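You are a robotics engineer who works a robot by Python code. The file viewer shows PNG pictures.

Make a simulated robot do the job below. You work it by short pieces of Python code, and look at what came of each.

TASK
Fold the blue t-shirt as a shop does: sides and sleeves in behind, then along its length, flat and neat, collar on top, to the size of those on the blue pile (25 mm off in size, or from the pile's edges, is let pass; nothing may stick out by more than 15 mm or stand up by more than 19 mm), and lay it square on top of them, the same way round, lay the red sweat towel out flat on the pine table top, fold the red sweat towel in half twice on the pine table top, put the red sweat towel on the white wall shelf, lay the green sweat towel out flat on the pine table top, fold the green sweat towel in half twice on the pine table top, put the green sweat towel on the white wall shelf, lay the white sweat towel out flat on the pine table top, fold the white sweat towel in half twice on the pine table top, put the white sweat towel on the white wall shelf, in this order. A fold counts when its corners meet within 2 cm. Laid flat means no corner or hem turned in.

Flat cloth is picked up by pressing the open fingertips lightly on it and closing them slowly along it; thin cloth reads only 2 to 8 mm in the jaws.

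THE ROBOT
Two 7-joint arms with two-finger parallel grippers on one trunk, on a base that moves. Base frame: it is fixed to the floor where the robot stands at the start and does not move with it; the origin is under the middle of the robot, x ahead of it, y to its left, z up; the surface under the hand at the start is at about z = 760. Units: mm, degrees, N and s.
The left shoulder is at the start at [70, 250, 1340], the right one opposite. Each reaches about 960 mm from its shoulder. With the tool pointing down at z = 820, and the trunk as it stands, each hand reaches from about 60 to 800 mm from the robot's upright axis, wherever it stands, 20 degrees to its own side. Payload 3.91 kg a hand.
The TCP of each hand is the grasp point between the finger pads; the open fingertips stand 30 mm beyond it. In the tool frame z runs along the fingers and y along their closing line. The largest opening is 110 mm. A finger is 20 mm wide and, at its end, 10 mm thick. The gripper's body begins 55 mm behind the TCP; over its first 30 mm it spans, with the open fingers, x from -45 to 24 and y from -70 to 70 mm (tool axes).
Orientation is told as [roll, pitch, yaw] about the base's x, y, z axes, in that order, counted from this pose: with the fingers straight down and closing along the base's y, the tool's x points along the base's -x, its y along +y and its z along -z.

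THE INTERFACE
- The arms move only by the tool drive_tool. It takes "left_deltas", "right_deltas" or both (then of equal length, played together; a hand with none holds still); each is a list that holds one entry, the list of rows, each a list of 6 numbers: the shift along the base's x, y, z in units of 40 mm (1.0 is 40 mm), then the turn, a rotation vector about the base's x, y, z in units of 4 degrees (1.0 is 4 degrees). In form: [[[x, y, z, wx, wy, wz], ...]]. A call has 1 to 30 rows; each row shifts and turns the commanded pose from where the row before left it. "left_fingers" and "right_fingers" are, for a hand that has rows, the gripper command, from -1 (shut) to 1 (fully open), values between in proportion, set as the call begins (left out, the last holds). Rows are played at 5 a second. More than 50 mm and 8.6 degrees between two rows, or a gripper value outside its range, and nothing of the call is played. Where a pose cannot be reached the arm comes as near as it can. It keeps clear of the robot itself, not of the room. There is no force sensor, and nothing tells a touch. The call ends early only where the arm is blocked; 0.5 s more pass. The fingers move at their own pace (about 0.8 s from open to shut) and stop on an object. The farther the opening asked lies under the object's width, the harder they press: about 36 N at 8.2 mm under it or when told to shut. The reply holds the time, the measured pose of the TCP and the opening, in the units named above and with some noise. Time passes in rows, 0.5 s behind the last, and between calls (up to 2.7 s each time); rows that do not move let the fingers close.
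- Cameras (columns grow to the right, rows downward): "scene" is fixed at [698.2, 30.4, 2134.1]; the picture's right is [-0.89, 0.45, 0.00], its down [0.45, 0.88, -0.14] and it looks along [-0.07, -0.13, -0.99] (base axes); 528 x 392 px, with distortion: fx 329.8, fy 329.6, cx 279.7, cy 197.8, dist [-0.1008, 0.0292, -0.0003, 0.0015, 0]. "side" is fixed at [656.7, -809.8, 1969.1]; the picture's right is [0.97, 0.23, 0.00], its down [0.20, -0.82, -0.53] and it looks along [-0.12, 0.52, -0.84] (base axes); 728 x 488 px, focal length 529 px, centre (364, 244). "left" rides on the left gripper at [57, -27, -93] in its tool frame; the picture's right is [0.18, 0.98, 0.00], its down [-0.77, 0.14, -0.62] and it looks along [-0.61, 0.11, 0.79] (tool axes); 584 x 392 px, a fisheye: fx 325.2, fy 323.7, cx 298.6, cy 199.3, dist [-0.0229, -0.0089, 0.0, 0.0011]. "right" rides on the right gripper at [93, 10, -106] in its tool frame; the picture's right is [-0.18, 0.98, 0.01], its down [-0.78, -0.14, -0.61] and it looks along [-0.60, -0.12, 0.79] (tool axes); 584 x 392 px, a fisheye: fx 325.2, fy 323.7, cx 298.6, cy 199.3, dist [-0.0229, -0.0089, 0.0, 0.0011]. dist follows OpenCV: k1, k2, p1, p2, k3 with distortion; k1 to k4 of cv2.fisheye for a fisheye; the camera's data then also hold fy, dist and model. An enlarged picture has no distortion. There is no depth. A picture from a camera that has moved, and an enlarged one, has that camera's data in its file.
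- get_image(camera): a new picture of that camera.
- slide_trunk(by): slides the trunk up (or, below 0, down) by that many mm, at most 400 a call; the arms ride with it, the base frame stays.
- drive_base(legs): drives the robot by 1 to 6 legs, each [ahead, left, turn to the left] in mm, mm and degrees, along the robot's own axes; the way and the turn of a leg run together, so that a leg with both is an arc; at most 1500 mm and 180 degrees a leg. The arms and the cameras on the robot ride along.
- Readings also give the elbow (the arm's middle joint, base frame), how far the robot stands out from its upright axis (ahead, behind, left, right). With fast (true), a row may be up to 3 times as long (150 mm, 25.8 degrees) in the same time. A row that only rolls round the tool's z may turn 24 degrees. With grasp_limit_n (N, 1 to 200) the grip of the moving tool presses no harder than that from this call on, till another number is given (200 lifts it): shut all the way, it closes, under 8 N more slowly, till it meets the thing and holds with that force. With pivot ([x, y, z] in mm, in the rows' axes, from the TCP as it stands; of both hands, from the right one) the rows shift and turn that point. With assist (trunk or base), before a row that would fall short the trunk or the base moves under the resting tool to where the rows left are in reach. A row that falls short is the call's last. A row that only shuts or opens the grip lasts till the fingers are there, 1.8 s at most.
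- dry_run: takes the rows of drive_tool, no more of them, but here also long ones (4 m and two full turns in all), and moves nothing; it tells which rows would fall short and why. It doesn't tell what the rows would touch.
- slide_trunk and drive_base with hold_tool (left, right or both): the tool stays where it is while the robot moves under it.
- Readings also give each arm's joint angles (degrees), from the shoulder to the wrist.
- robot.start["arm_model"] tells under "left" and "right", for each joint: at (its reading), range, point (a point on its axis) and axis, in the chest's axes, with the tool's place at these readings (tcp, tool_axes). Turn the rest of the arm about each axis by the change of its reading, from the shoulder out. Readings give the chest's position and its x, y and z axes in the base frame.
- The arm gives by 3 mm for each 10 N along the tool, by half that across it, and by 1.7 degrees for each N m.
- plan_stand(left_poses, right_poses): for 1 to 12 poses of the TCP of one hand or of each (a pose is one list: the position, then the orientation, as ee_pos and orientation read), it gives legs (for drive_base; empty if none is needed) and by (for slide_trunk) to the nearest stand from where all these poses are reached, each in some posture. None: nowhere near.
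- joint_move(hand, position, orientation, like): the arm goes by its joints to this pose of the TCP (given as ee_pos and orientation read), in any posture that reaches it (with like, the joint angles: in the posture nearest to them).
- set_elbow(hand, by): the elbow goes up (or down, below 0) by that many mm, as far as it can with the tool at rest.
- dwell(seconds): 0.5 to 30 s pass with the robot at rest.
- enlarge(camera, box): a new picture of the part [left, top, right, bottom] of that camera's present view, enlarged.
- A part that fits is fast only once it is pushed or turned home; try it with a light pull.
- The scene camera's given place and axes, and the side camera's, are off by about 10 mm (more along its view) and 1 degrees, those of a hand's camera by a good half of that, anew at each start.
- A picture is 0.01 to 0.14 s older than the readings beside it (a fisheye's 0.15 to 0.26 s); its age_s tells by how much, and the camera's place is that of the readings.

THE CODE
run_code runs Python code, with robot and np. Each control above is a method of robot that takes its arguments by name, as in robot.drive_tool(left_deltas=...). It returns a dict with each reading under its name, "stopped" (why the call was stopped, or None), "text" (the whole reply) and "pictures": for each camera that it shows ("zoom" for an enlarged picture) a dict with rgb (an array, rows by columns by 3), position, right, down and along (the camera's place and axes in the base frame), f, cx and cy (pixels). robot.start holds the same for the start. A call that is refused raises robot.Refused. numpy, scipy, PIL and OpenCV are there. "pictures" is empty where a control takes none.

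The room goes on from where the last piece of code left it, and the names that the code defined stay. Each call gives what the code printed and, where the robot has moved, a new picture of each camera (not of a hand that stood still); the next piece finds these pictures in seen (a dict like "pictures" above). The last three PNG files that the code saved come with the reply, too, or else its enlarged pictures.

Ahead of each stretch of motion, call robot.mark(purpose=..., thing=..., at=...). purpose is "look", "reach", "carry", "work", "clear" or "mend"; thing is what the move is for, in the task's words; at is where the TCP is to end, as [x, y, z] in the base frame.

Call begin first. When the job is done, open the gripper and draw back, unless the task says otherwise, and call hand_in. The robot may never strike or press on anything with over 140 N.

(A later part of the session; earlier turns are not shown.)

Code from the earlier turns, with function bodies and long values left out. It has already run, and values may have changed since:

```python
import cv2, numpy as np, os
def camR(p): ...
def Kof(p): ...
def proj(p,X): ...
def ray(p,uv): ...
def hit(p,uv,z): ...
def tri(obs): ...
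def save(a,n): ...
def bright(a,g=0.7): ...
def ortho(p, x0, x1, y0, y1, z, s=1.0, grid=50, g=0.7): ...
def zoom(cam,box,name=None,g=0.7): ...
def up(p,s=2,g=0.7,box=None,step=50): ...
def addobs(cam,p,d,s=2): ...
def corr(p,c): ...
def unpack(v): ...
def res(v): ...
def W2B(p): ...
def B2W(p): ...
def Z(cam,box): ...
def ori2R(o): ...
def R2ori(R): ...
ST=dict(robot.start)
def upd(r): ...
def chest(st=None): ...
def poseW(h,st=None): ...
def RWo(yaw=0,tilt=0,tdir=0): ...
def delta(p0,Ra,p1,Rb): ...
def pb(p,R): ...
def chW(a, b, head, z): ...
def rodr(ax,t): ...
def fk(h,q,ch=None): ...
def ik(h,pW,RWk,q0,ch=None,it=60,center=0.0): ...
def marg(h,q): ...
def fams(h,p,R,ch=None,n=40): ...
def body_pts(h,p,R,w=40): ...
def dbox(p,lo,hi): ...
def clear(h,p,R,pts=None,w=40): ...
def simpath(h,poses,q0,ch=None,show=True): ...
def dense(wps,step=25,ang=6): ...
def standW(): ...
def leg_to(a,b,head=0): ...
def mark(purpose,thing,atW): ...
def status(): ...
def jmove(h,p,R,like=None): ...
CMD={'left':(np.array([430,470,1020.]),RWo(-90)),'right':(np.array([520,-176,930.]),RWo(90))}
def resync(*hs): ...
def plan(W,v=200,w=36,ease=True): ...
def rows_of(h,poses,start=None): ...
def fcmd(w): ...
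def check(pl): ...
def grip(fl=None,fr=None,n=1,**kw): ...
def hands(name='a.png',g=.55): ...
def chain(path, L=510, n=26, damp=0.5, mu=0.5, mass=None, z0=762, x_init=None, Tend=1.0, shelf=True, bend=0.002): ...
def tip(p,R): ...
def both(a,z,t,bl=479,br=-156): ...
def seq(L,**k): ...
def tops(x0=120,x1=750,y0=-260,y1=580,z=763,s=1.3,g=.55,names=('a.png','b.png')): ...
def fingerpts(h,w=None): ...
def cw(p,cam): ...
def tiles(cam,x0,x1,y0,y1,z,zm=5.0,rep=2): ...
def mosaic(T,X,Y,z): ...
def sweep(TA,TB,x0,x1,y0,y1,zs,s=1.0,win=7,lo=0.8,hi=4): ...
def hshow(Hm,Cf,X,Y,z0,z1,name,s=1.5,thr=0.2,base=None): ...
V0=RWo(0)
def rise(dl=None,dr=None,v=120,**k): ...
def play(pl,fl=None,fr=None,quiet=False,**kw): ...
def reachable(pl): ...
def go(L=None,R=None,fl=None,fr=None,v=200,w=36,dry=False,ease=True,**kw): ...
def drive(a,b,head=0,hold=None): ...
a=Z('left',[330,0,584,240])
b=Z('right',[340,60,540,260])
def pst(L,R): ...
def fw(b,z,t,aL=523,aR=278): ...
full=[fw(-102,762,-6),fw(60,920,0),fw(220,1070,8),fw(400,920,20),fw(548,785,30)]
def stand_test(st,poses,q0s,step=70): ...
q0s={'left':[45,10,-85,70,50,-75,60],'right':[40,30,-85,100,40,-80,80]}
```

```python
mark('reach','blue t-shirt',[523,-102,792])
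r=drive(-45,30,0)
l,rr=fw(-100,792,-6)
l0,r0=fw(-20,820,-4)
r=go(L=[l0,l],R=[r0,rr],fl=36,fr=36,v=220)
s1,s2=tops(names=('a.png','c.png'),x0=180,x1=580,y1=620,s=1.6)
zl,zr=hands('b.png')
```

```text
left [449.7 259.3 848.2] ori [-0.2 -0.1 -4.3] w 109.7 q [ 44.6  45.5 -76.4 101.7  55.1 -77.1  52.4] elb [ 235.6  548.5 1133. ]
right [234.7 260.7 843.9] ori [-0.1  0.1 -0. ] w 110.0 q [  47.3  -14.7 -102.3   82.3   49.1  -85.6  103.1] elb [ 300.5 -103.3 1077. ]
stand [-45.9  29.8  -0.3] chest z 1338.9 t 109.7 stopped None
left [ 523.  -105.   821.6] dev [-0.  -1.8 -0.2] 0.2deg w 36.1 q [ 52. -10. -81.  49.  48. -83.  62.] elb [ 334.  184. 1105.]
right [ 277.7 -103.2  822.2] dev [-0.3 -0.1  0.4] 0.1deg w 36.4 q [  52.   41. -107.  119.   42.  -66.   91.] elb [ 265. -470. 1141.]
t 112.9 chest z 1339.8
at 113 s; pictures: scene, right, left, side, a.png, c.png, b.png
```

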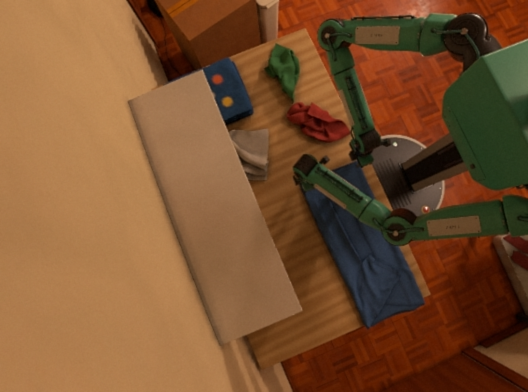

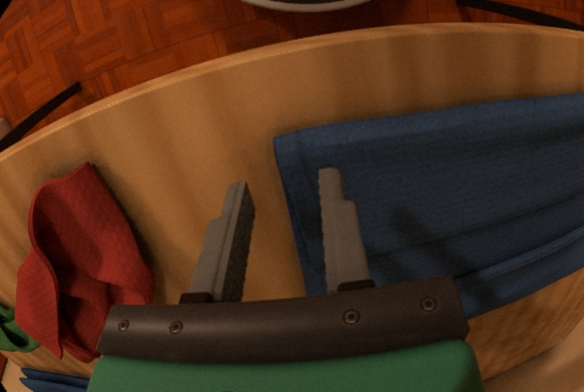

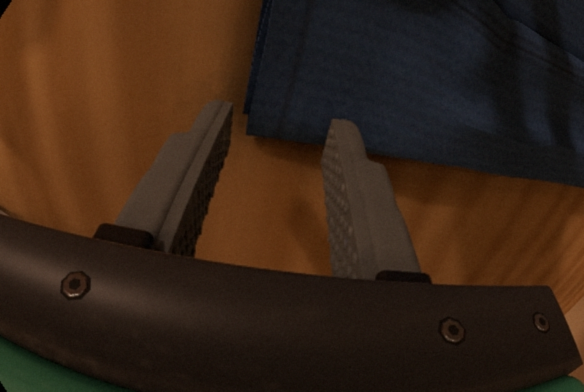

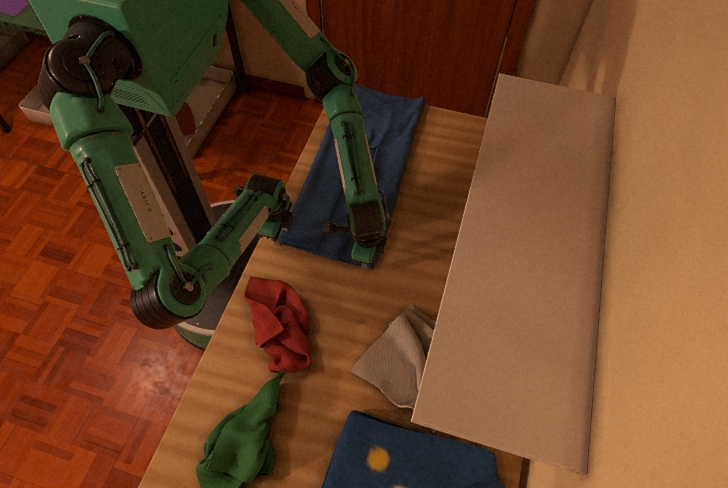

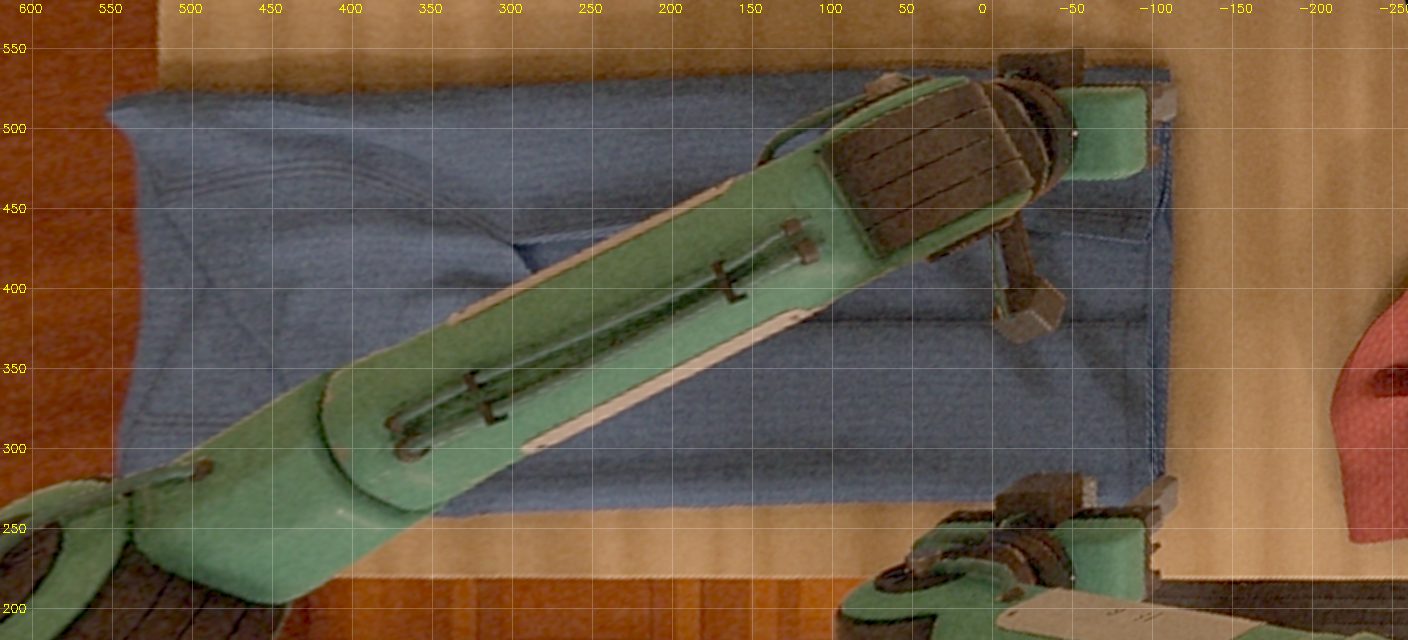

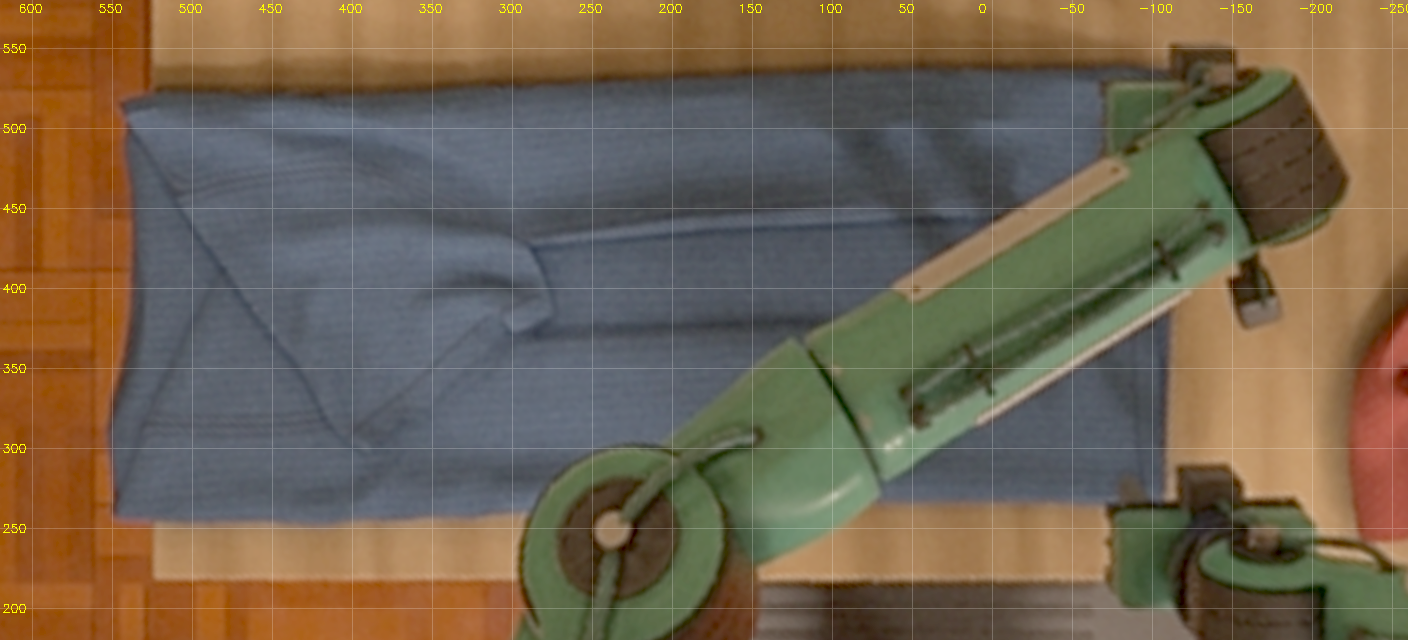

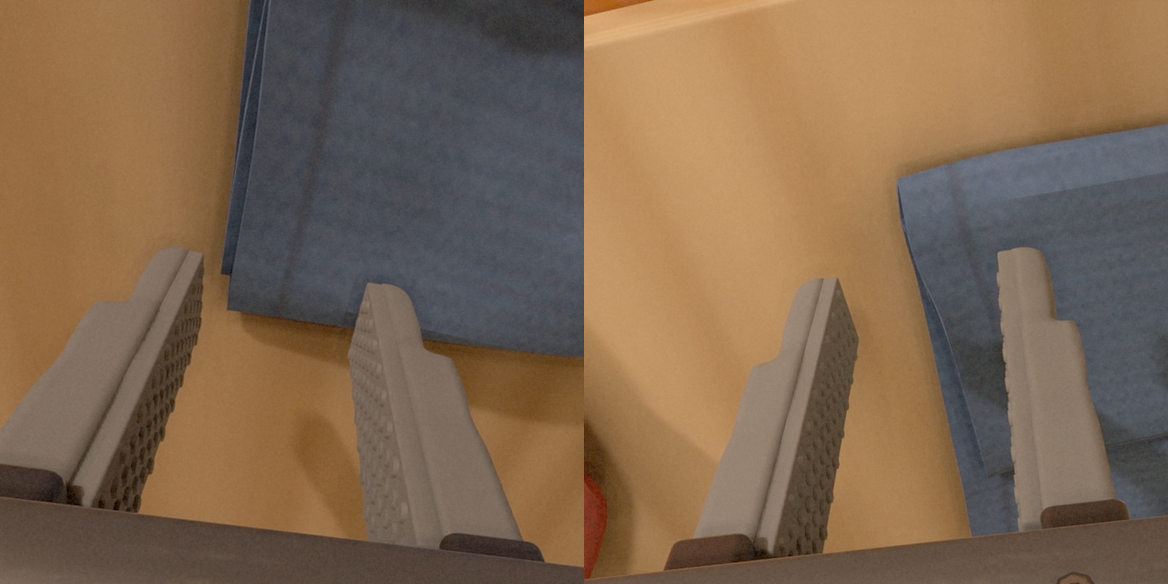

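```python
print('L corner',hit(zl,[[228,310],[221,273],[262,60]],767),'tips',fingerpts('left').round())
print('R corner',hit(zr,[[899-584,181],[930-584,310],[987-584,476],[960-584,490]],767),'tips',fingerpts('right').round())
```

```text
L corner [[ 535.5 -112.5  767. ]
 [ 525.  -115.2  767. ]
 [ 477.3 -110.3  767. ]] tips [[ 513. -120.  790.]
 [ 533. -120.  790.]
 [ 513.  -84.  794.]
 [ 533.  -84.  794.]]
R corner [[ 261.  -102.6  767. ]
 [ 302.4 -103.3  767. ]
 [ 377.9  -98.7  767. ]
 [ 382.4 -109.1  767. ]] tips [[ 268. -118.  790.]
 [ 288. -118.  790.]
 [ 268.  -82.  794.]
 [ 288.  -82.  794.]]
at 113 s; pictures: none, as the robot has not moved
```

```python
Rm=RWo(0,6,-90)
r=go(L=[tip([522,-102,778],Rm),tip([522,-102,764],Rm)],R=[tip([275,-95,774],Rm),tip([275,-95,759.5],Rm)],v=[70,45])
mark('work','blue t-shirt',[522,-102,794])
r=grip(0,0,n=4,grasp_limit_n=30)
zl=Z('left',[220,50,360,170]);zr=Z('right',[220,110,350,230]);save(np.hstack([bright(zl['rgb'],.5),bright(zr['rgb'],.5)]),'b.png')
```

```text
left [ 521.9 -106.2  796.4] dev [-0.1 -1.1  2.6] 0.4deg w 35.8 q [ 51. -13. -81.  44.  47. -79.  60.] elb [ 324.  170. 1100.]
right [274.2 -99.  792.4] dev [-0.8 -0.9  3.1] 0.1deg w 36.4 q [  49.   39. -107.  115.   40.  -64.   90.] elb [ 261. -460. 1125.]
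t 114.0 chest z 1340.4
left [ 522.1 -106.9  796.5] dev [ 0.1 -1.8  2.7] 0.2deg w 3.9 q [ 51. -13. -81.  44.  47. -79.  60.] elb [ 324.  169. 1099.]
right [274.7 -97.2 792.8] dev [-0.3  0.9  3.5] 0.3deg w 3.7 q [  49.   39. -107.  115.   39.  -64.   90.] elb [ 261. -460. 1124.]
t 116.0 chest z 1340.1
at 116 s; pictures: scene, right, left, side, b.png
```

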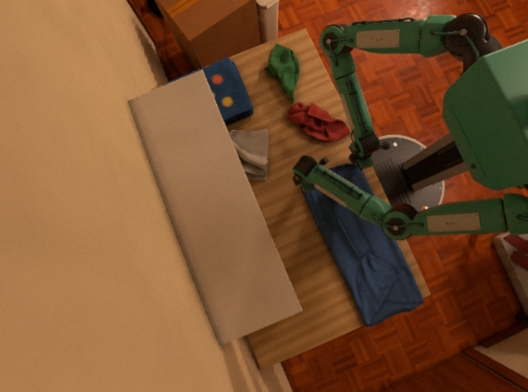

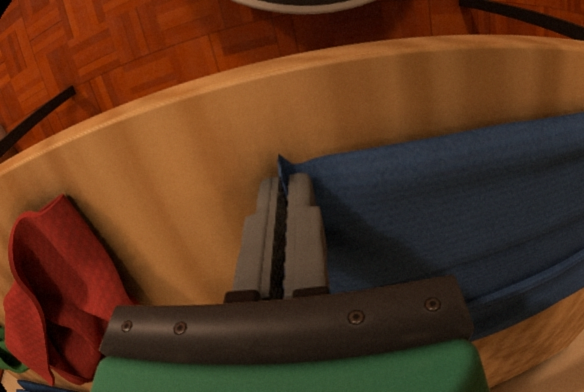

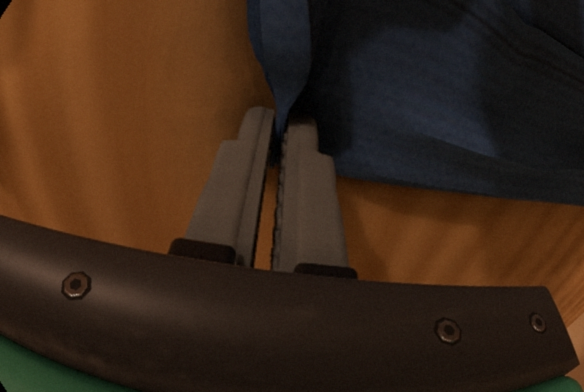

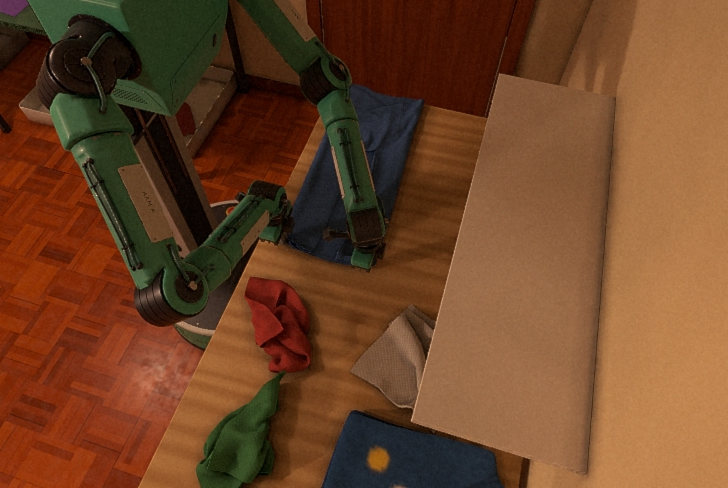

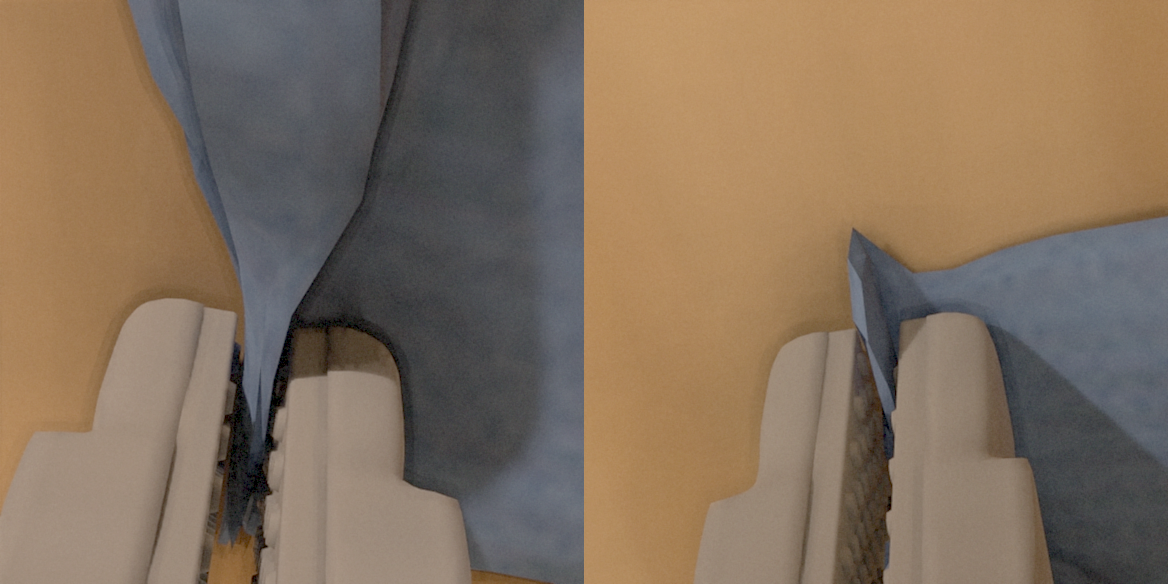

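```python
mark('work','blue t-shirt',[520,-35,860])
r=go(L=[tip([523,-90,785],Rm),tip([522,-35,836],RWo(0,2,-90))],R=[tip([274,-83,780],Rm),tip([272,-28,831],RWo(0,2,-90))],v=110)
zl=Z('left',[180,0,400,200]);zr=Z('right',[200,80,400,260]);save(np.hstack([bright(zl['rgb'],.5),bright(zr['rgb'],.5)]),'b.png')
c=Z('side',[260,185,400,280]);save(up(c,2,.5),'c.png')
s1,s2=tops(names=(None,'a.png'),x0=180,x1=580,y1=620,s=1.6)
```

```text
left [523.  -35.6 866. ] dev [1.  0.4 0. ] 0.3deg w 3.9 q [ 53.   4. -78.  70.  51. -87.  64.] elb [ 346.  282. 1100.]
right [272.1 -29.9 860.1] dev [ 0.1 -0.9 -0.9] 0.3deg w 3.7 q [  54.   29. -104.  120.   45.  -79.   99.] elb [ 309. -398. 1122.]
t 118.3 chest z 1338.0
at 118 s; pictures: scene, right, left, side, b.png, c.png, a.png
```

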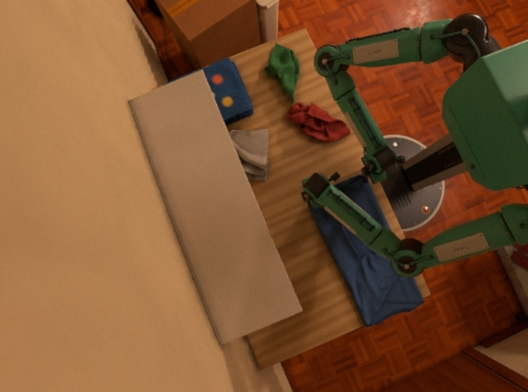

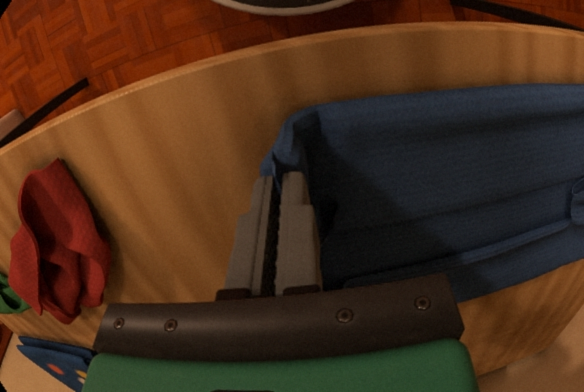

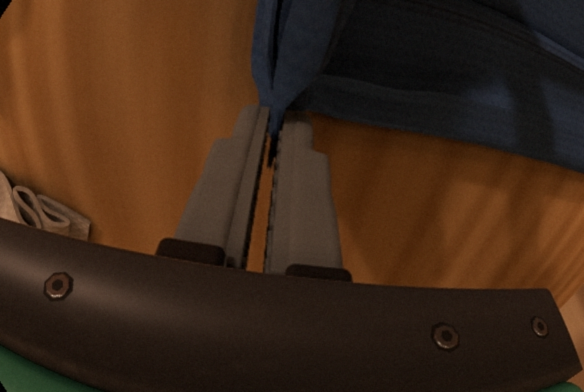

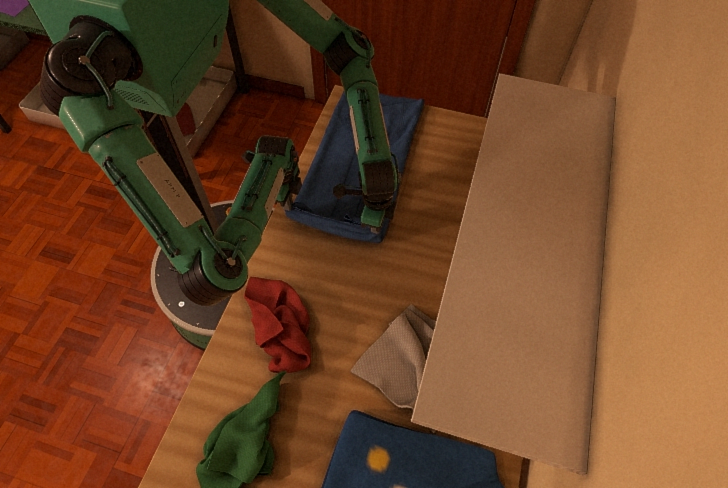

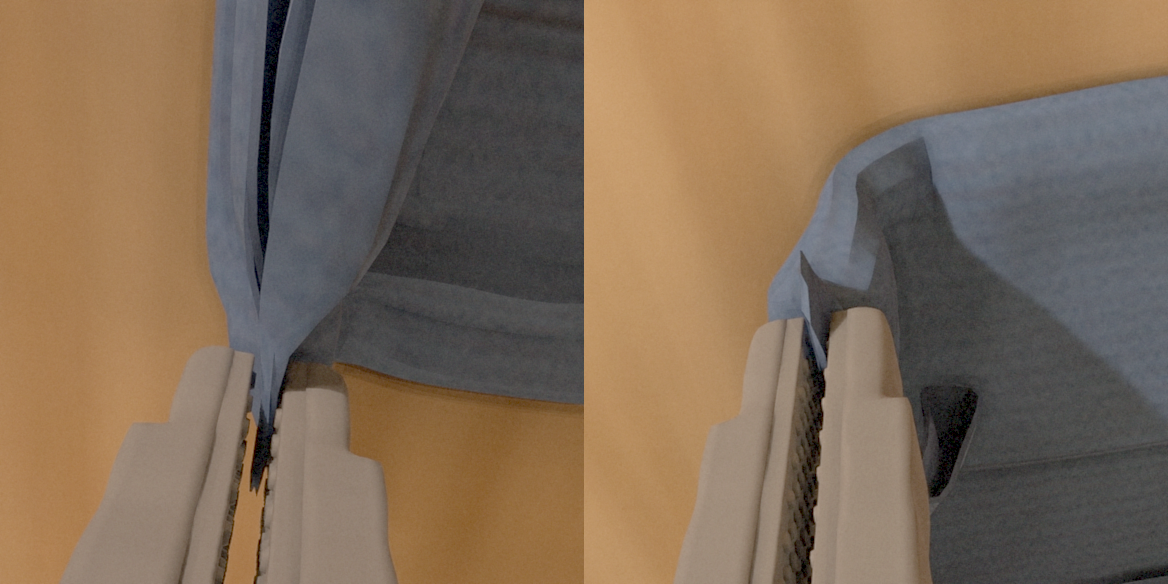

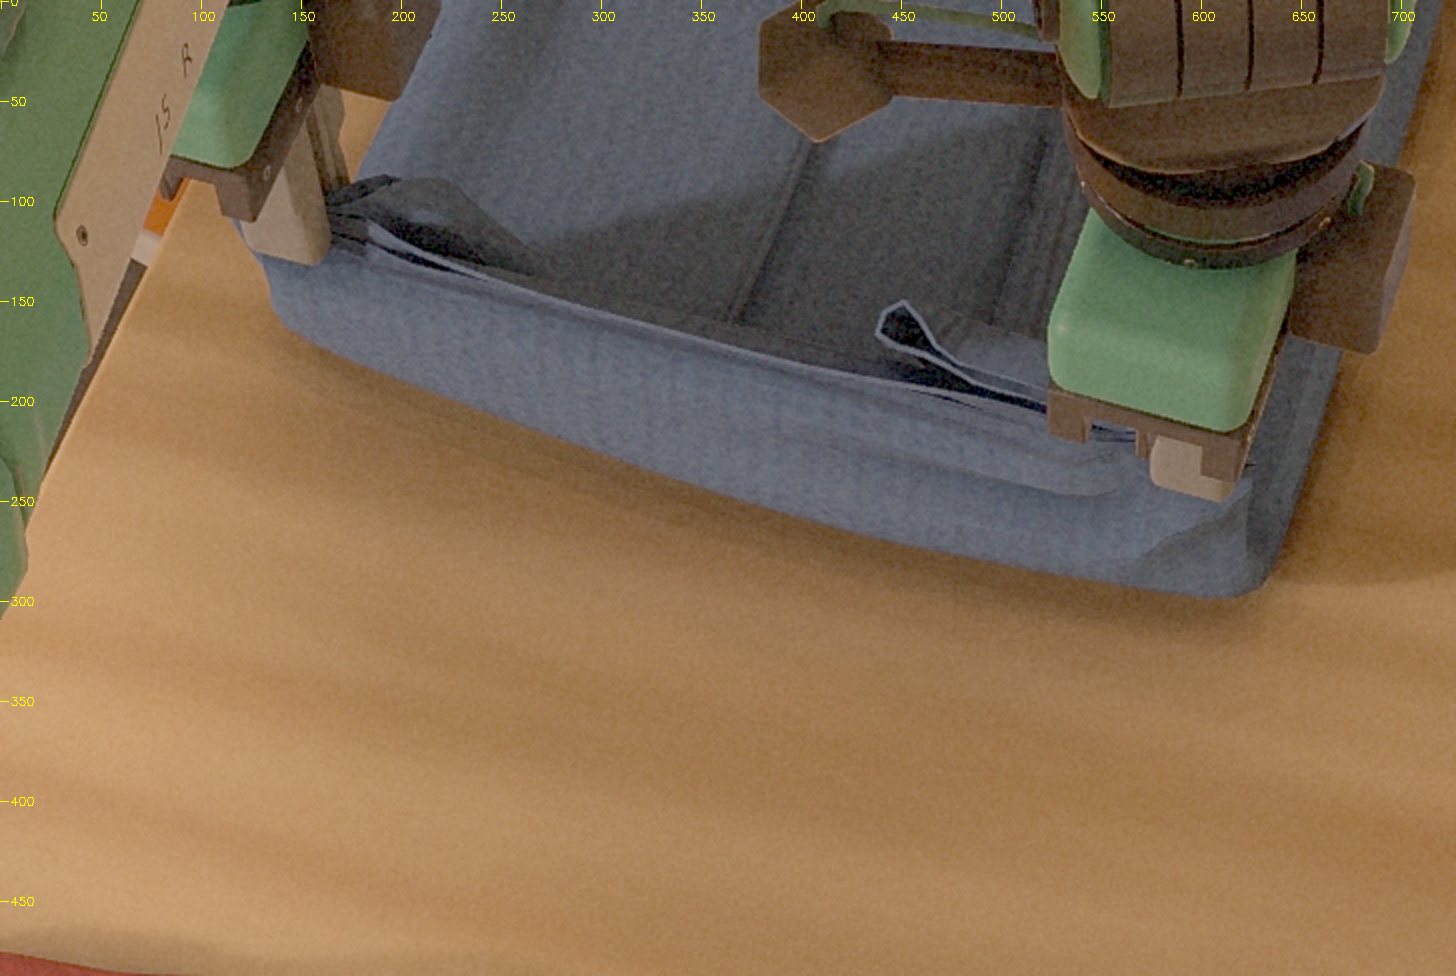

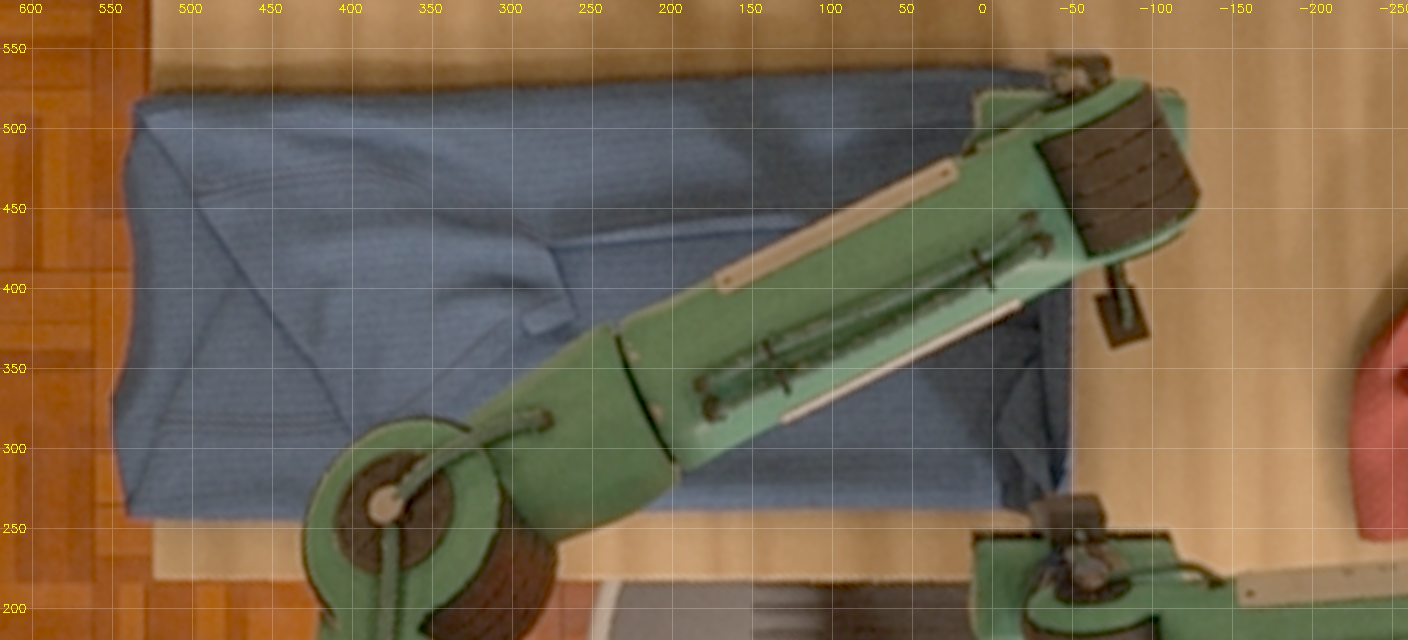

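```python
e=Z('scene',[320,160,390,225]);save(up(e,2,.45),'a.png')
a=Z('left',[150,0,450,130]);save(up(a,2,.4),'b.png')
b=Z('right',[260,110,460,310]);save(up(b,1,.4),'c.png')
```

```text
at 118 s; pictures: a.png, b.png, c.png
```

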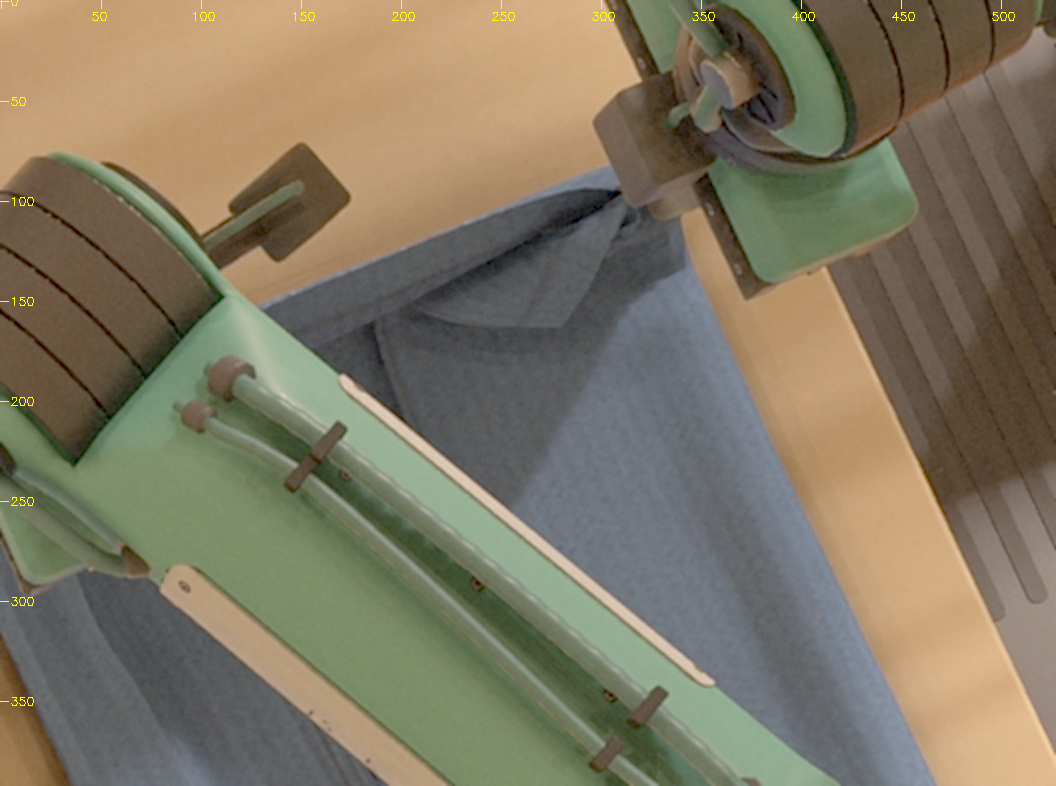

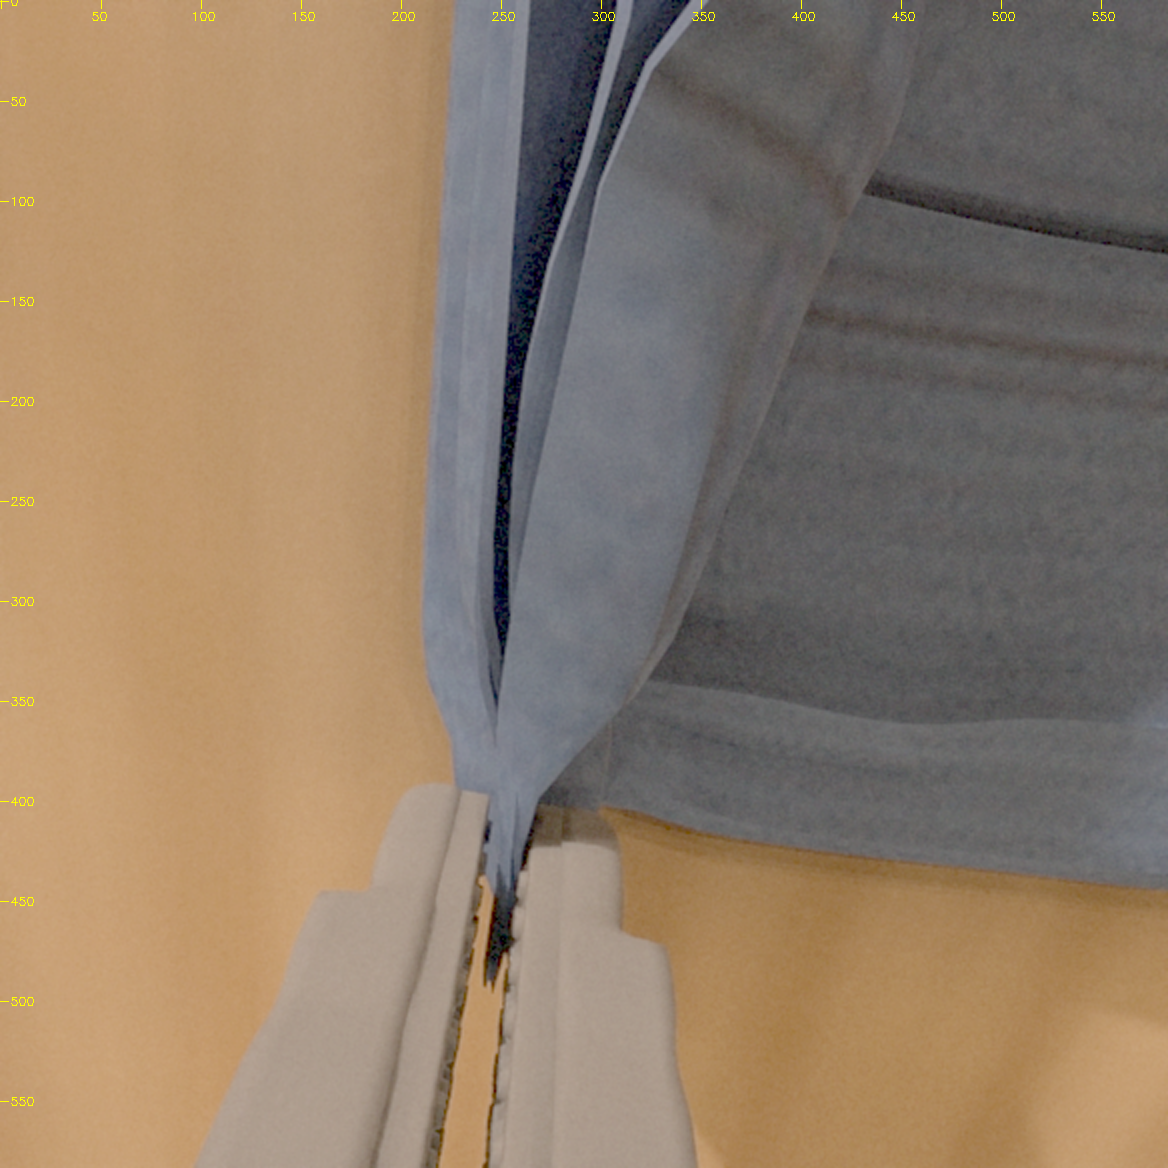

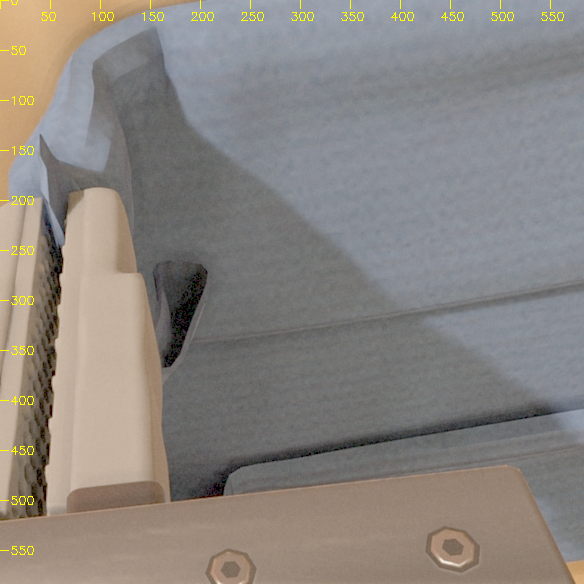

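```python
def fw2(b,z,t,s):
    R=RWo(0,abs(t),90 if t>=0 else -90); c=398-11*s
    return tip([c+125,b-4*(1-s),z+3],R),tip([c-125,b+4*(1-s),z-2],R)
P=[fw2(100,955,2,.3),fw2(222,1045,5,.5)]
mark('work','blue t-shirt',P[-1][0][0])
r=go(L=[p[0] for p in P],R=[p[1] for p in P],v=190)
c=Z('side',[260,70,470,260]);save(up(c,1,.5),'c.png')
```

```text
left [ 517.4  222.8 1077.6] dev [-0.1  0.2 -0.3] 0.3deg w 3.9 q [  59.   41.  -60.  106.   72. -100.   57.] elb [ 298.  528. 1188.]
right [ 267.3  227.2 1072.3] dev [-0.2  0.6 -0.6] 0.3deg w 3.7 q [ 75. -14. -92. 100.  77. -99. 114.] elb [ 392. -105. 1238.]
t 121.6 chest z 1339.8
at 122 s; pictures: scene, right, left, side, c.png
```

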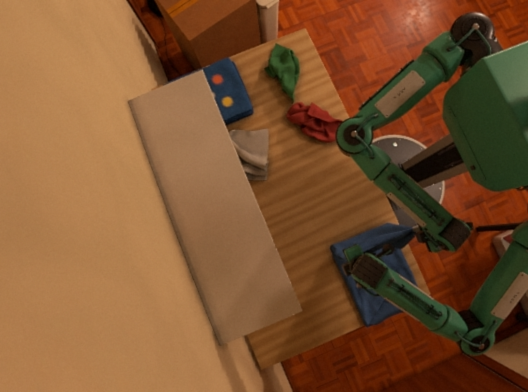

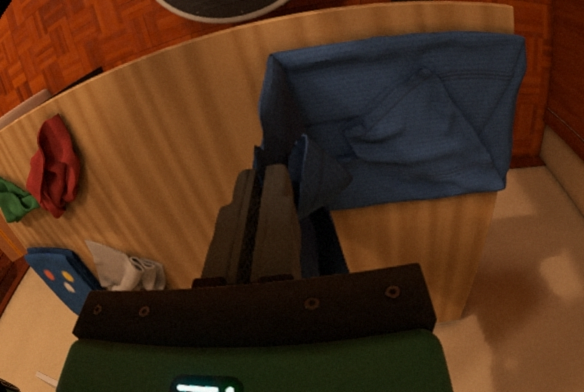

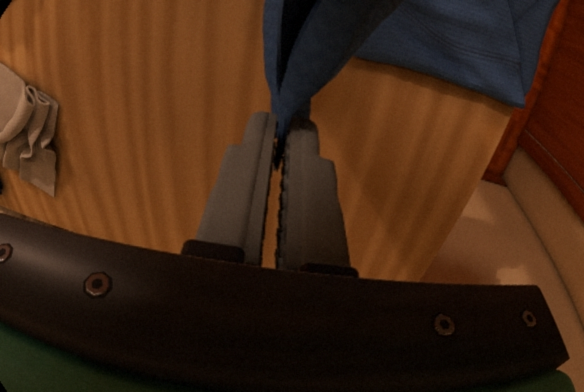

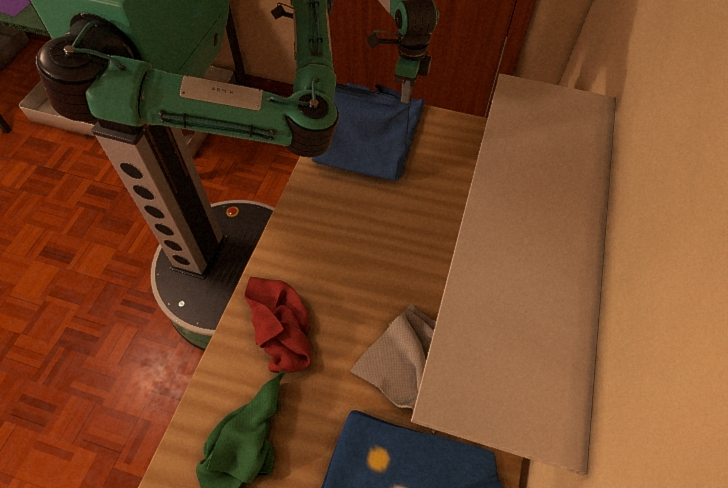

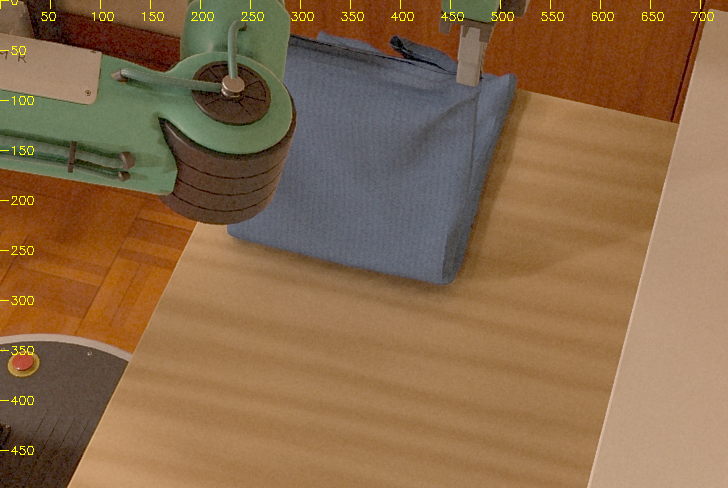

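```python
for h in('left','right'):
    q,e,pts=ik(h,*CMD[h],ST[h+'_joint angles'],chW(-92,425,0,1340),center=6);print(q,e)
r=drive(-92,425,0,'both');print(r['text'][-300:])
```

```text
[ 80.8 -12.4 -87.7  54.8  82.2 -83.9  67. ] 0.002018437203118983
[  85.8   51.2 -101.9  138.6   76.8  -86.9   88.6] 0.00030219830243859906
left [ 518.2  221.2 1077.2] ori [-4.8  0.  -0. ] w 3.9 q [ 70.4 -13.2 -69.3  58.   61.9 -95.3  65.3] elb [ 343.5  564.8 1216.8]
right [ 268.   225.9 1073. ] ori [-4.9  0.2  0.1] w 3.7 q [ 76.7  51.2 -91.5 139.7  75.4 -93.7  88.6] elb [ 235.7 -124.7 1278. ]
stand [-93.1 423.   -0. ] chest z 1338.9 t 131.0 stopped None
 88.6]
right_elbow: [227.0, -140.0, 1278.0]
trunk travel left (down, up): [-774.0, 166.0]
robot x, y, heading: [-65.0, 428.2, -3.8]
stands out: [660.0, 290.0, 320.0, 620.0]
chest position: [-58.8, 426.9, 1338.9]
chest axes: [[0.9977, -0.0677, -0.004], [0.0677, 0.9977, 0.002], [0.0039, -0.0023, 1.0]]
at 131 s; pictures: scene, side
```

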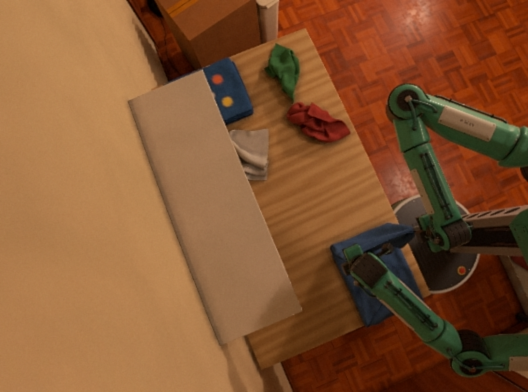

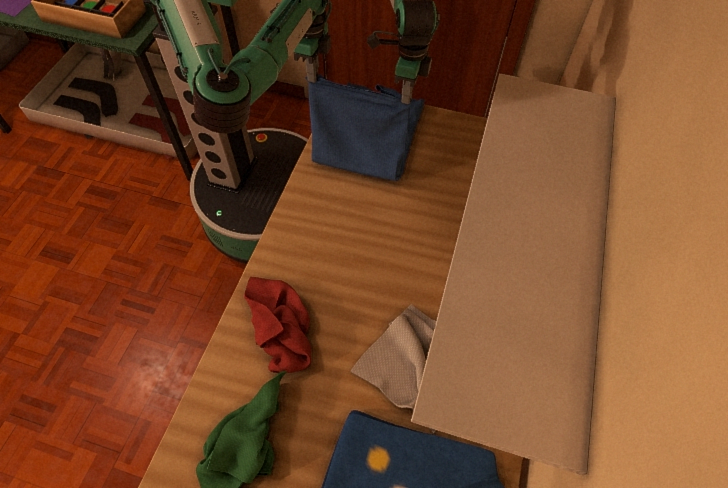

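```python
SD=cw(robot.start['pictures']['side'],'side');SC=cw(robot.start['pictures']['scene'],'scene')
print(hit(SD,[[190,178],[243,100],[160,150]],0))
P=[fw2(350,930,14,.7),fw2(450,838,24,.9),fw2(500,800,30,1)]
pl=go(L=[p[0] for p in P],R=[p[1] for p in P],v=190,dry=True)
```

```text
[[-539.9  523.6    0. ]
 [-514.5 1082.5    0. ]
 [-761.7  639.6    0. ]]
left err 0 margin 13 clear shelf/wall/table [159.4 419.   75.8] q end [ 50.2  29.2 -78.1  74.3  84.1 -53.1  34.4] elbow [ 257.7  851.9 1112.3]
right err 0 margin 6 clear shelf/wall/table [309.2 566.1  71.4] q end [  58.4  -11.2 -113.5   77.3   66.6  -98.9   99.7] elbow [ 305.6  269.6 1128.3]
rows 12 dry: every row is in reach
at 132 s; pictures: scene, side
```

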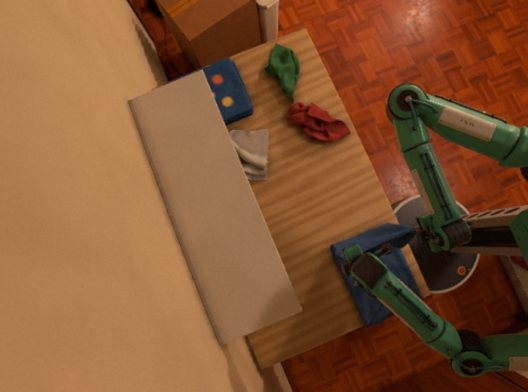

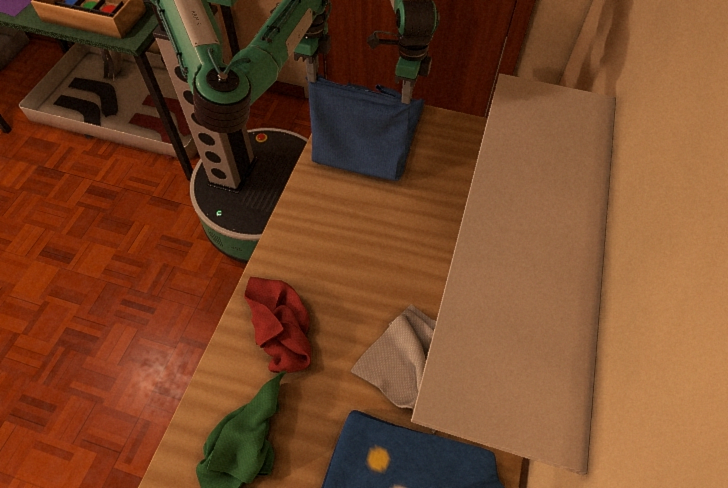

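```python
mark('work','blue t-shirt',P[-1][0][0])
r=play(pl)
s1,s2=tops(names=('c.png','a.png'),x0=180,x1=600,y0=130,y1=620,s=2.2,z=770)
zl=Z('left',[150,0,450,230]);zr=Z('right',[170,70,420,280]);save(np.hstack([bright(zl['rgb'],.45),bright(zr['rgb'],.5)]),'b.png')
```

```text
left [511.9 517.4 828.8] dev [-0.1  2.4 -0.2] 0.2deg w 3.8 q [ 40.  26. -60.  75.  72. -63.  32.] elb [ 220.  835. 1064.]
right [260.9 516.9 824.1] dev [-1.1  1.9  0.1] 0.3deg w 3.7 q [  55.  -10. -110.   78.   62. -102.   98.] elb [ 294.  263. 1111.]
t 134.5 chest z 1339.4
at 136 s; pictures: scene, right, left, side, c.png, a.png, b.png
```

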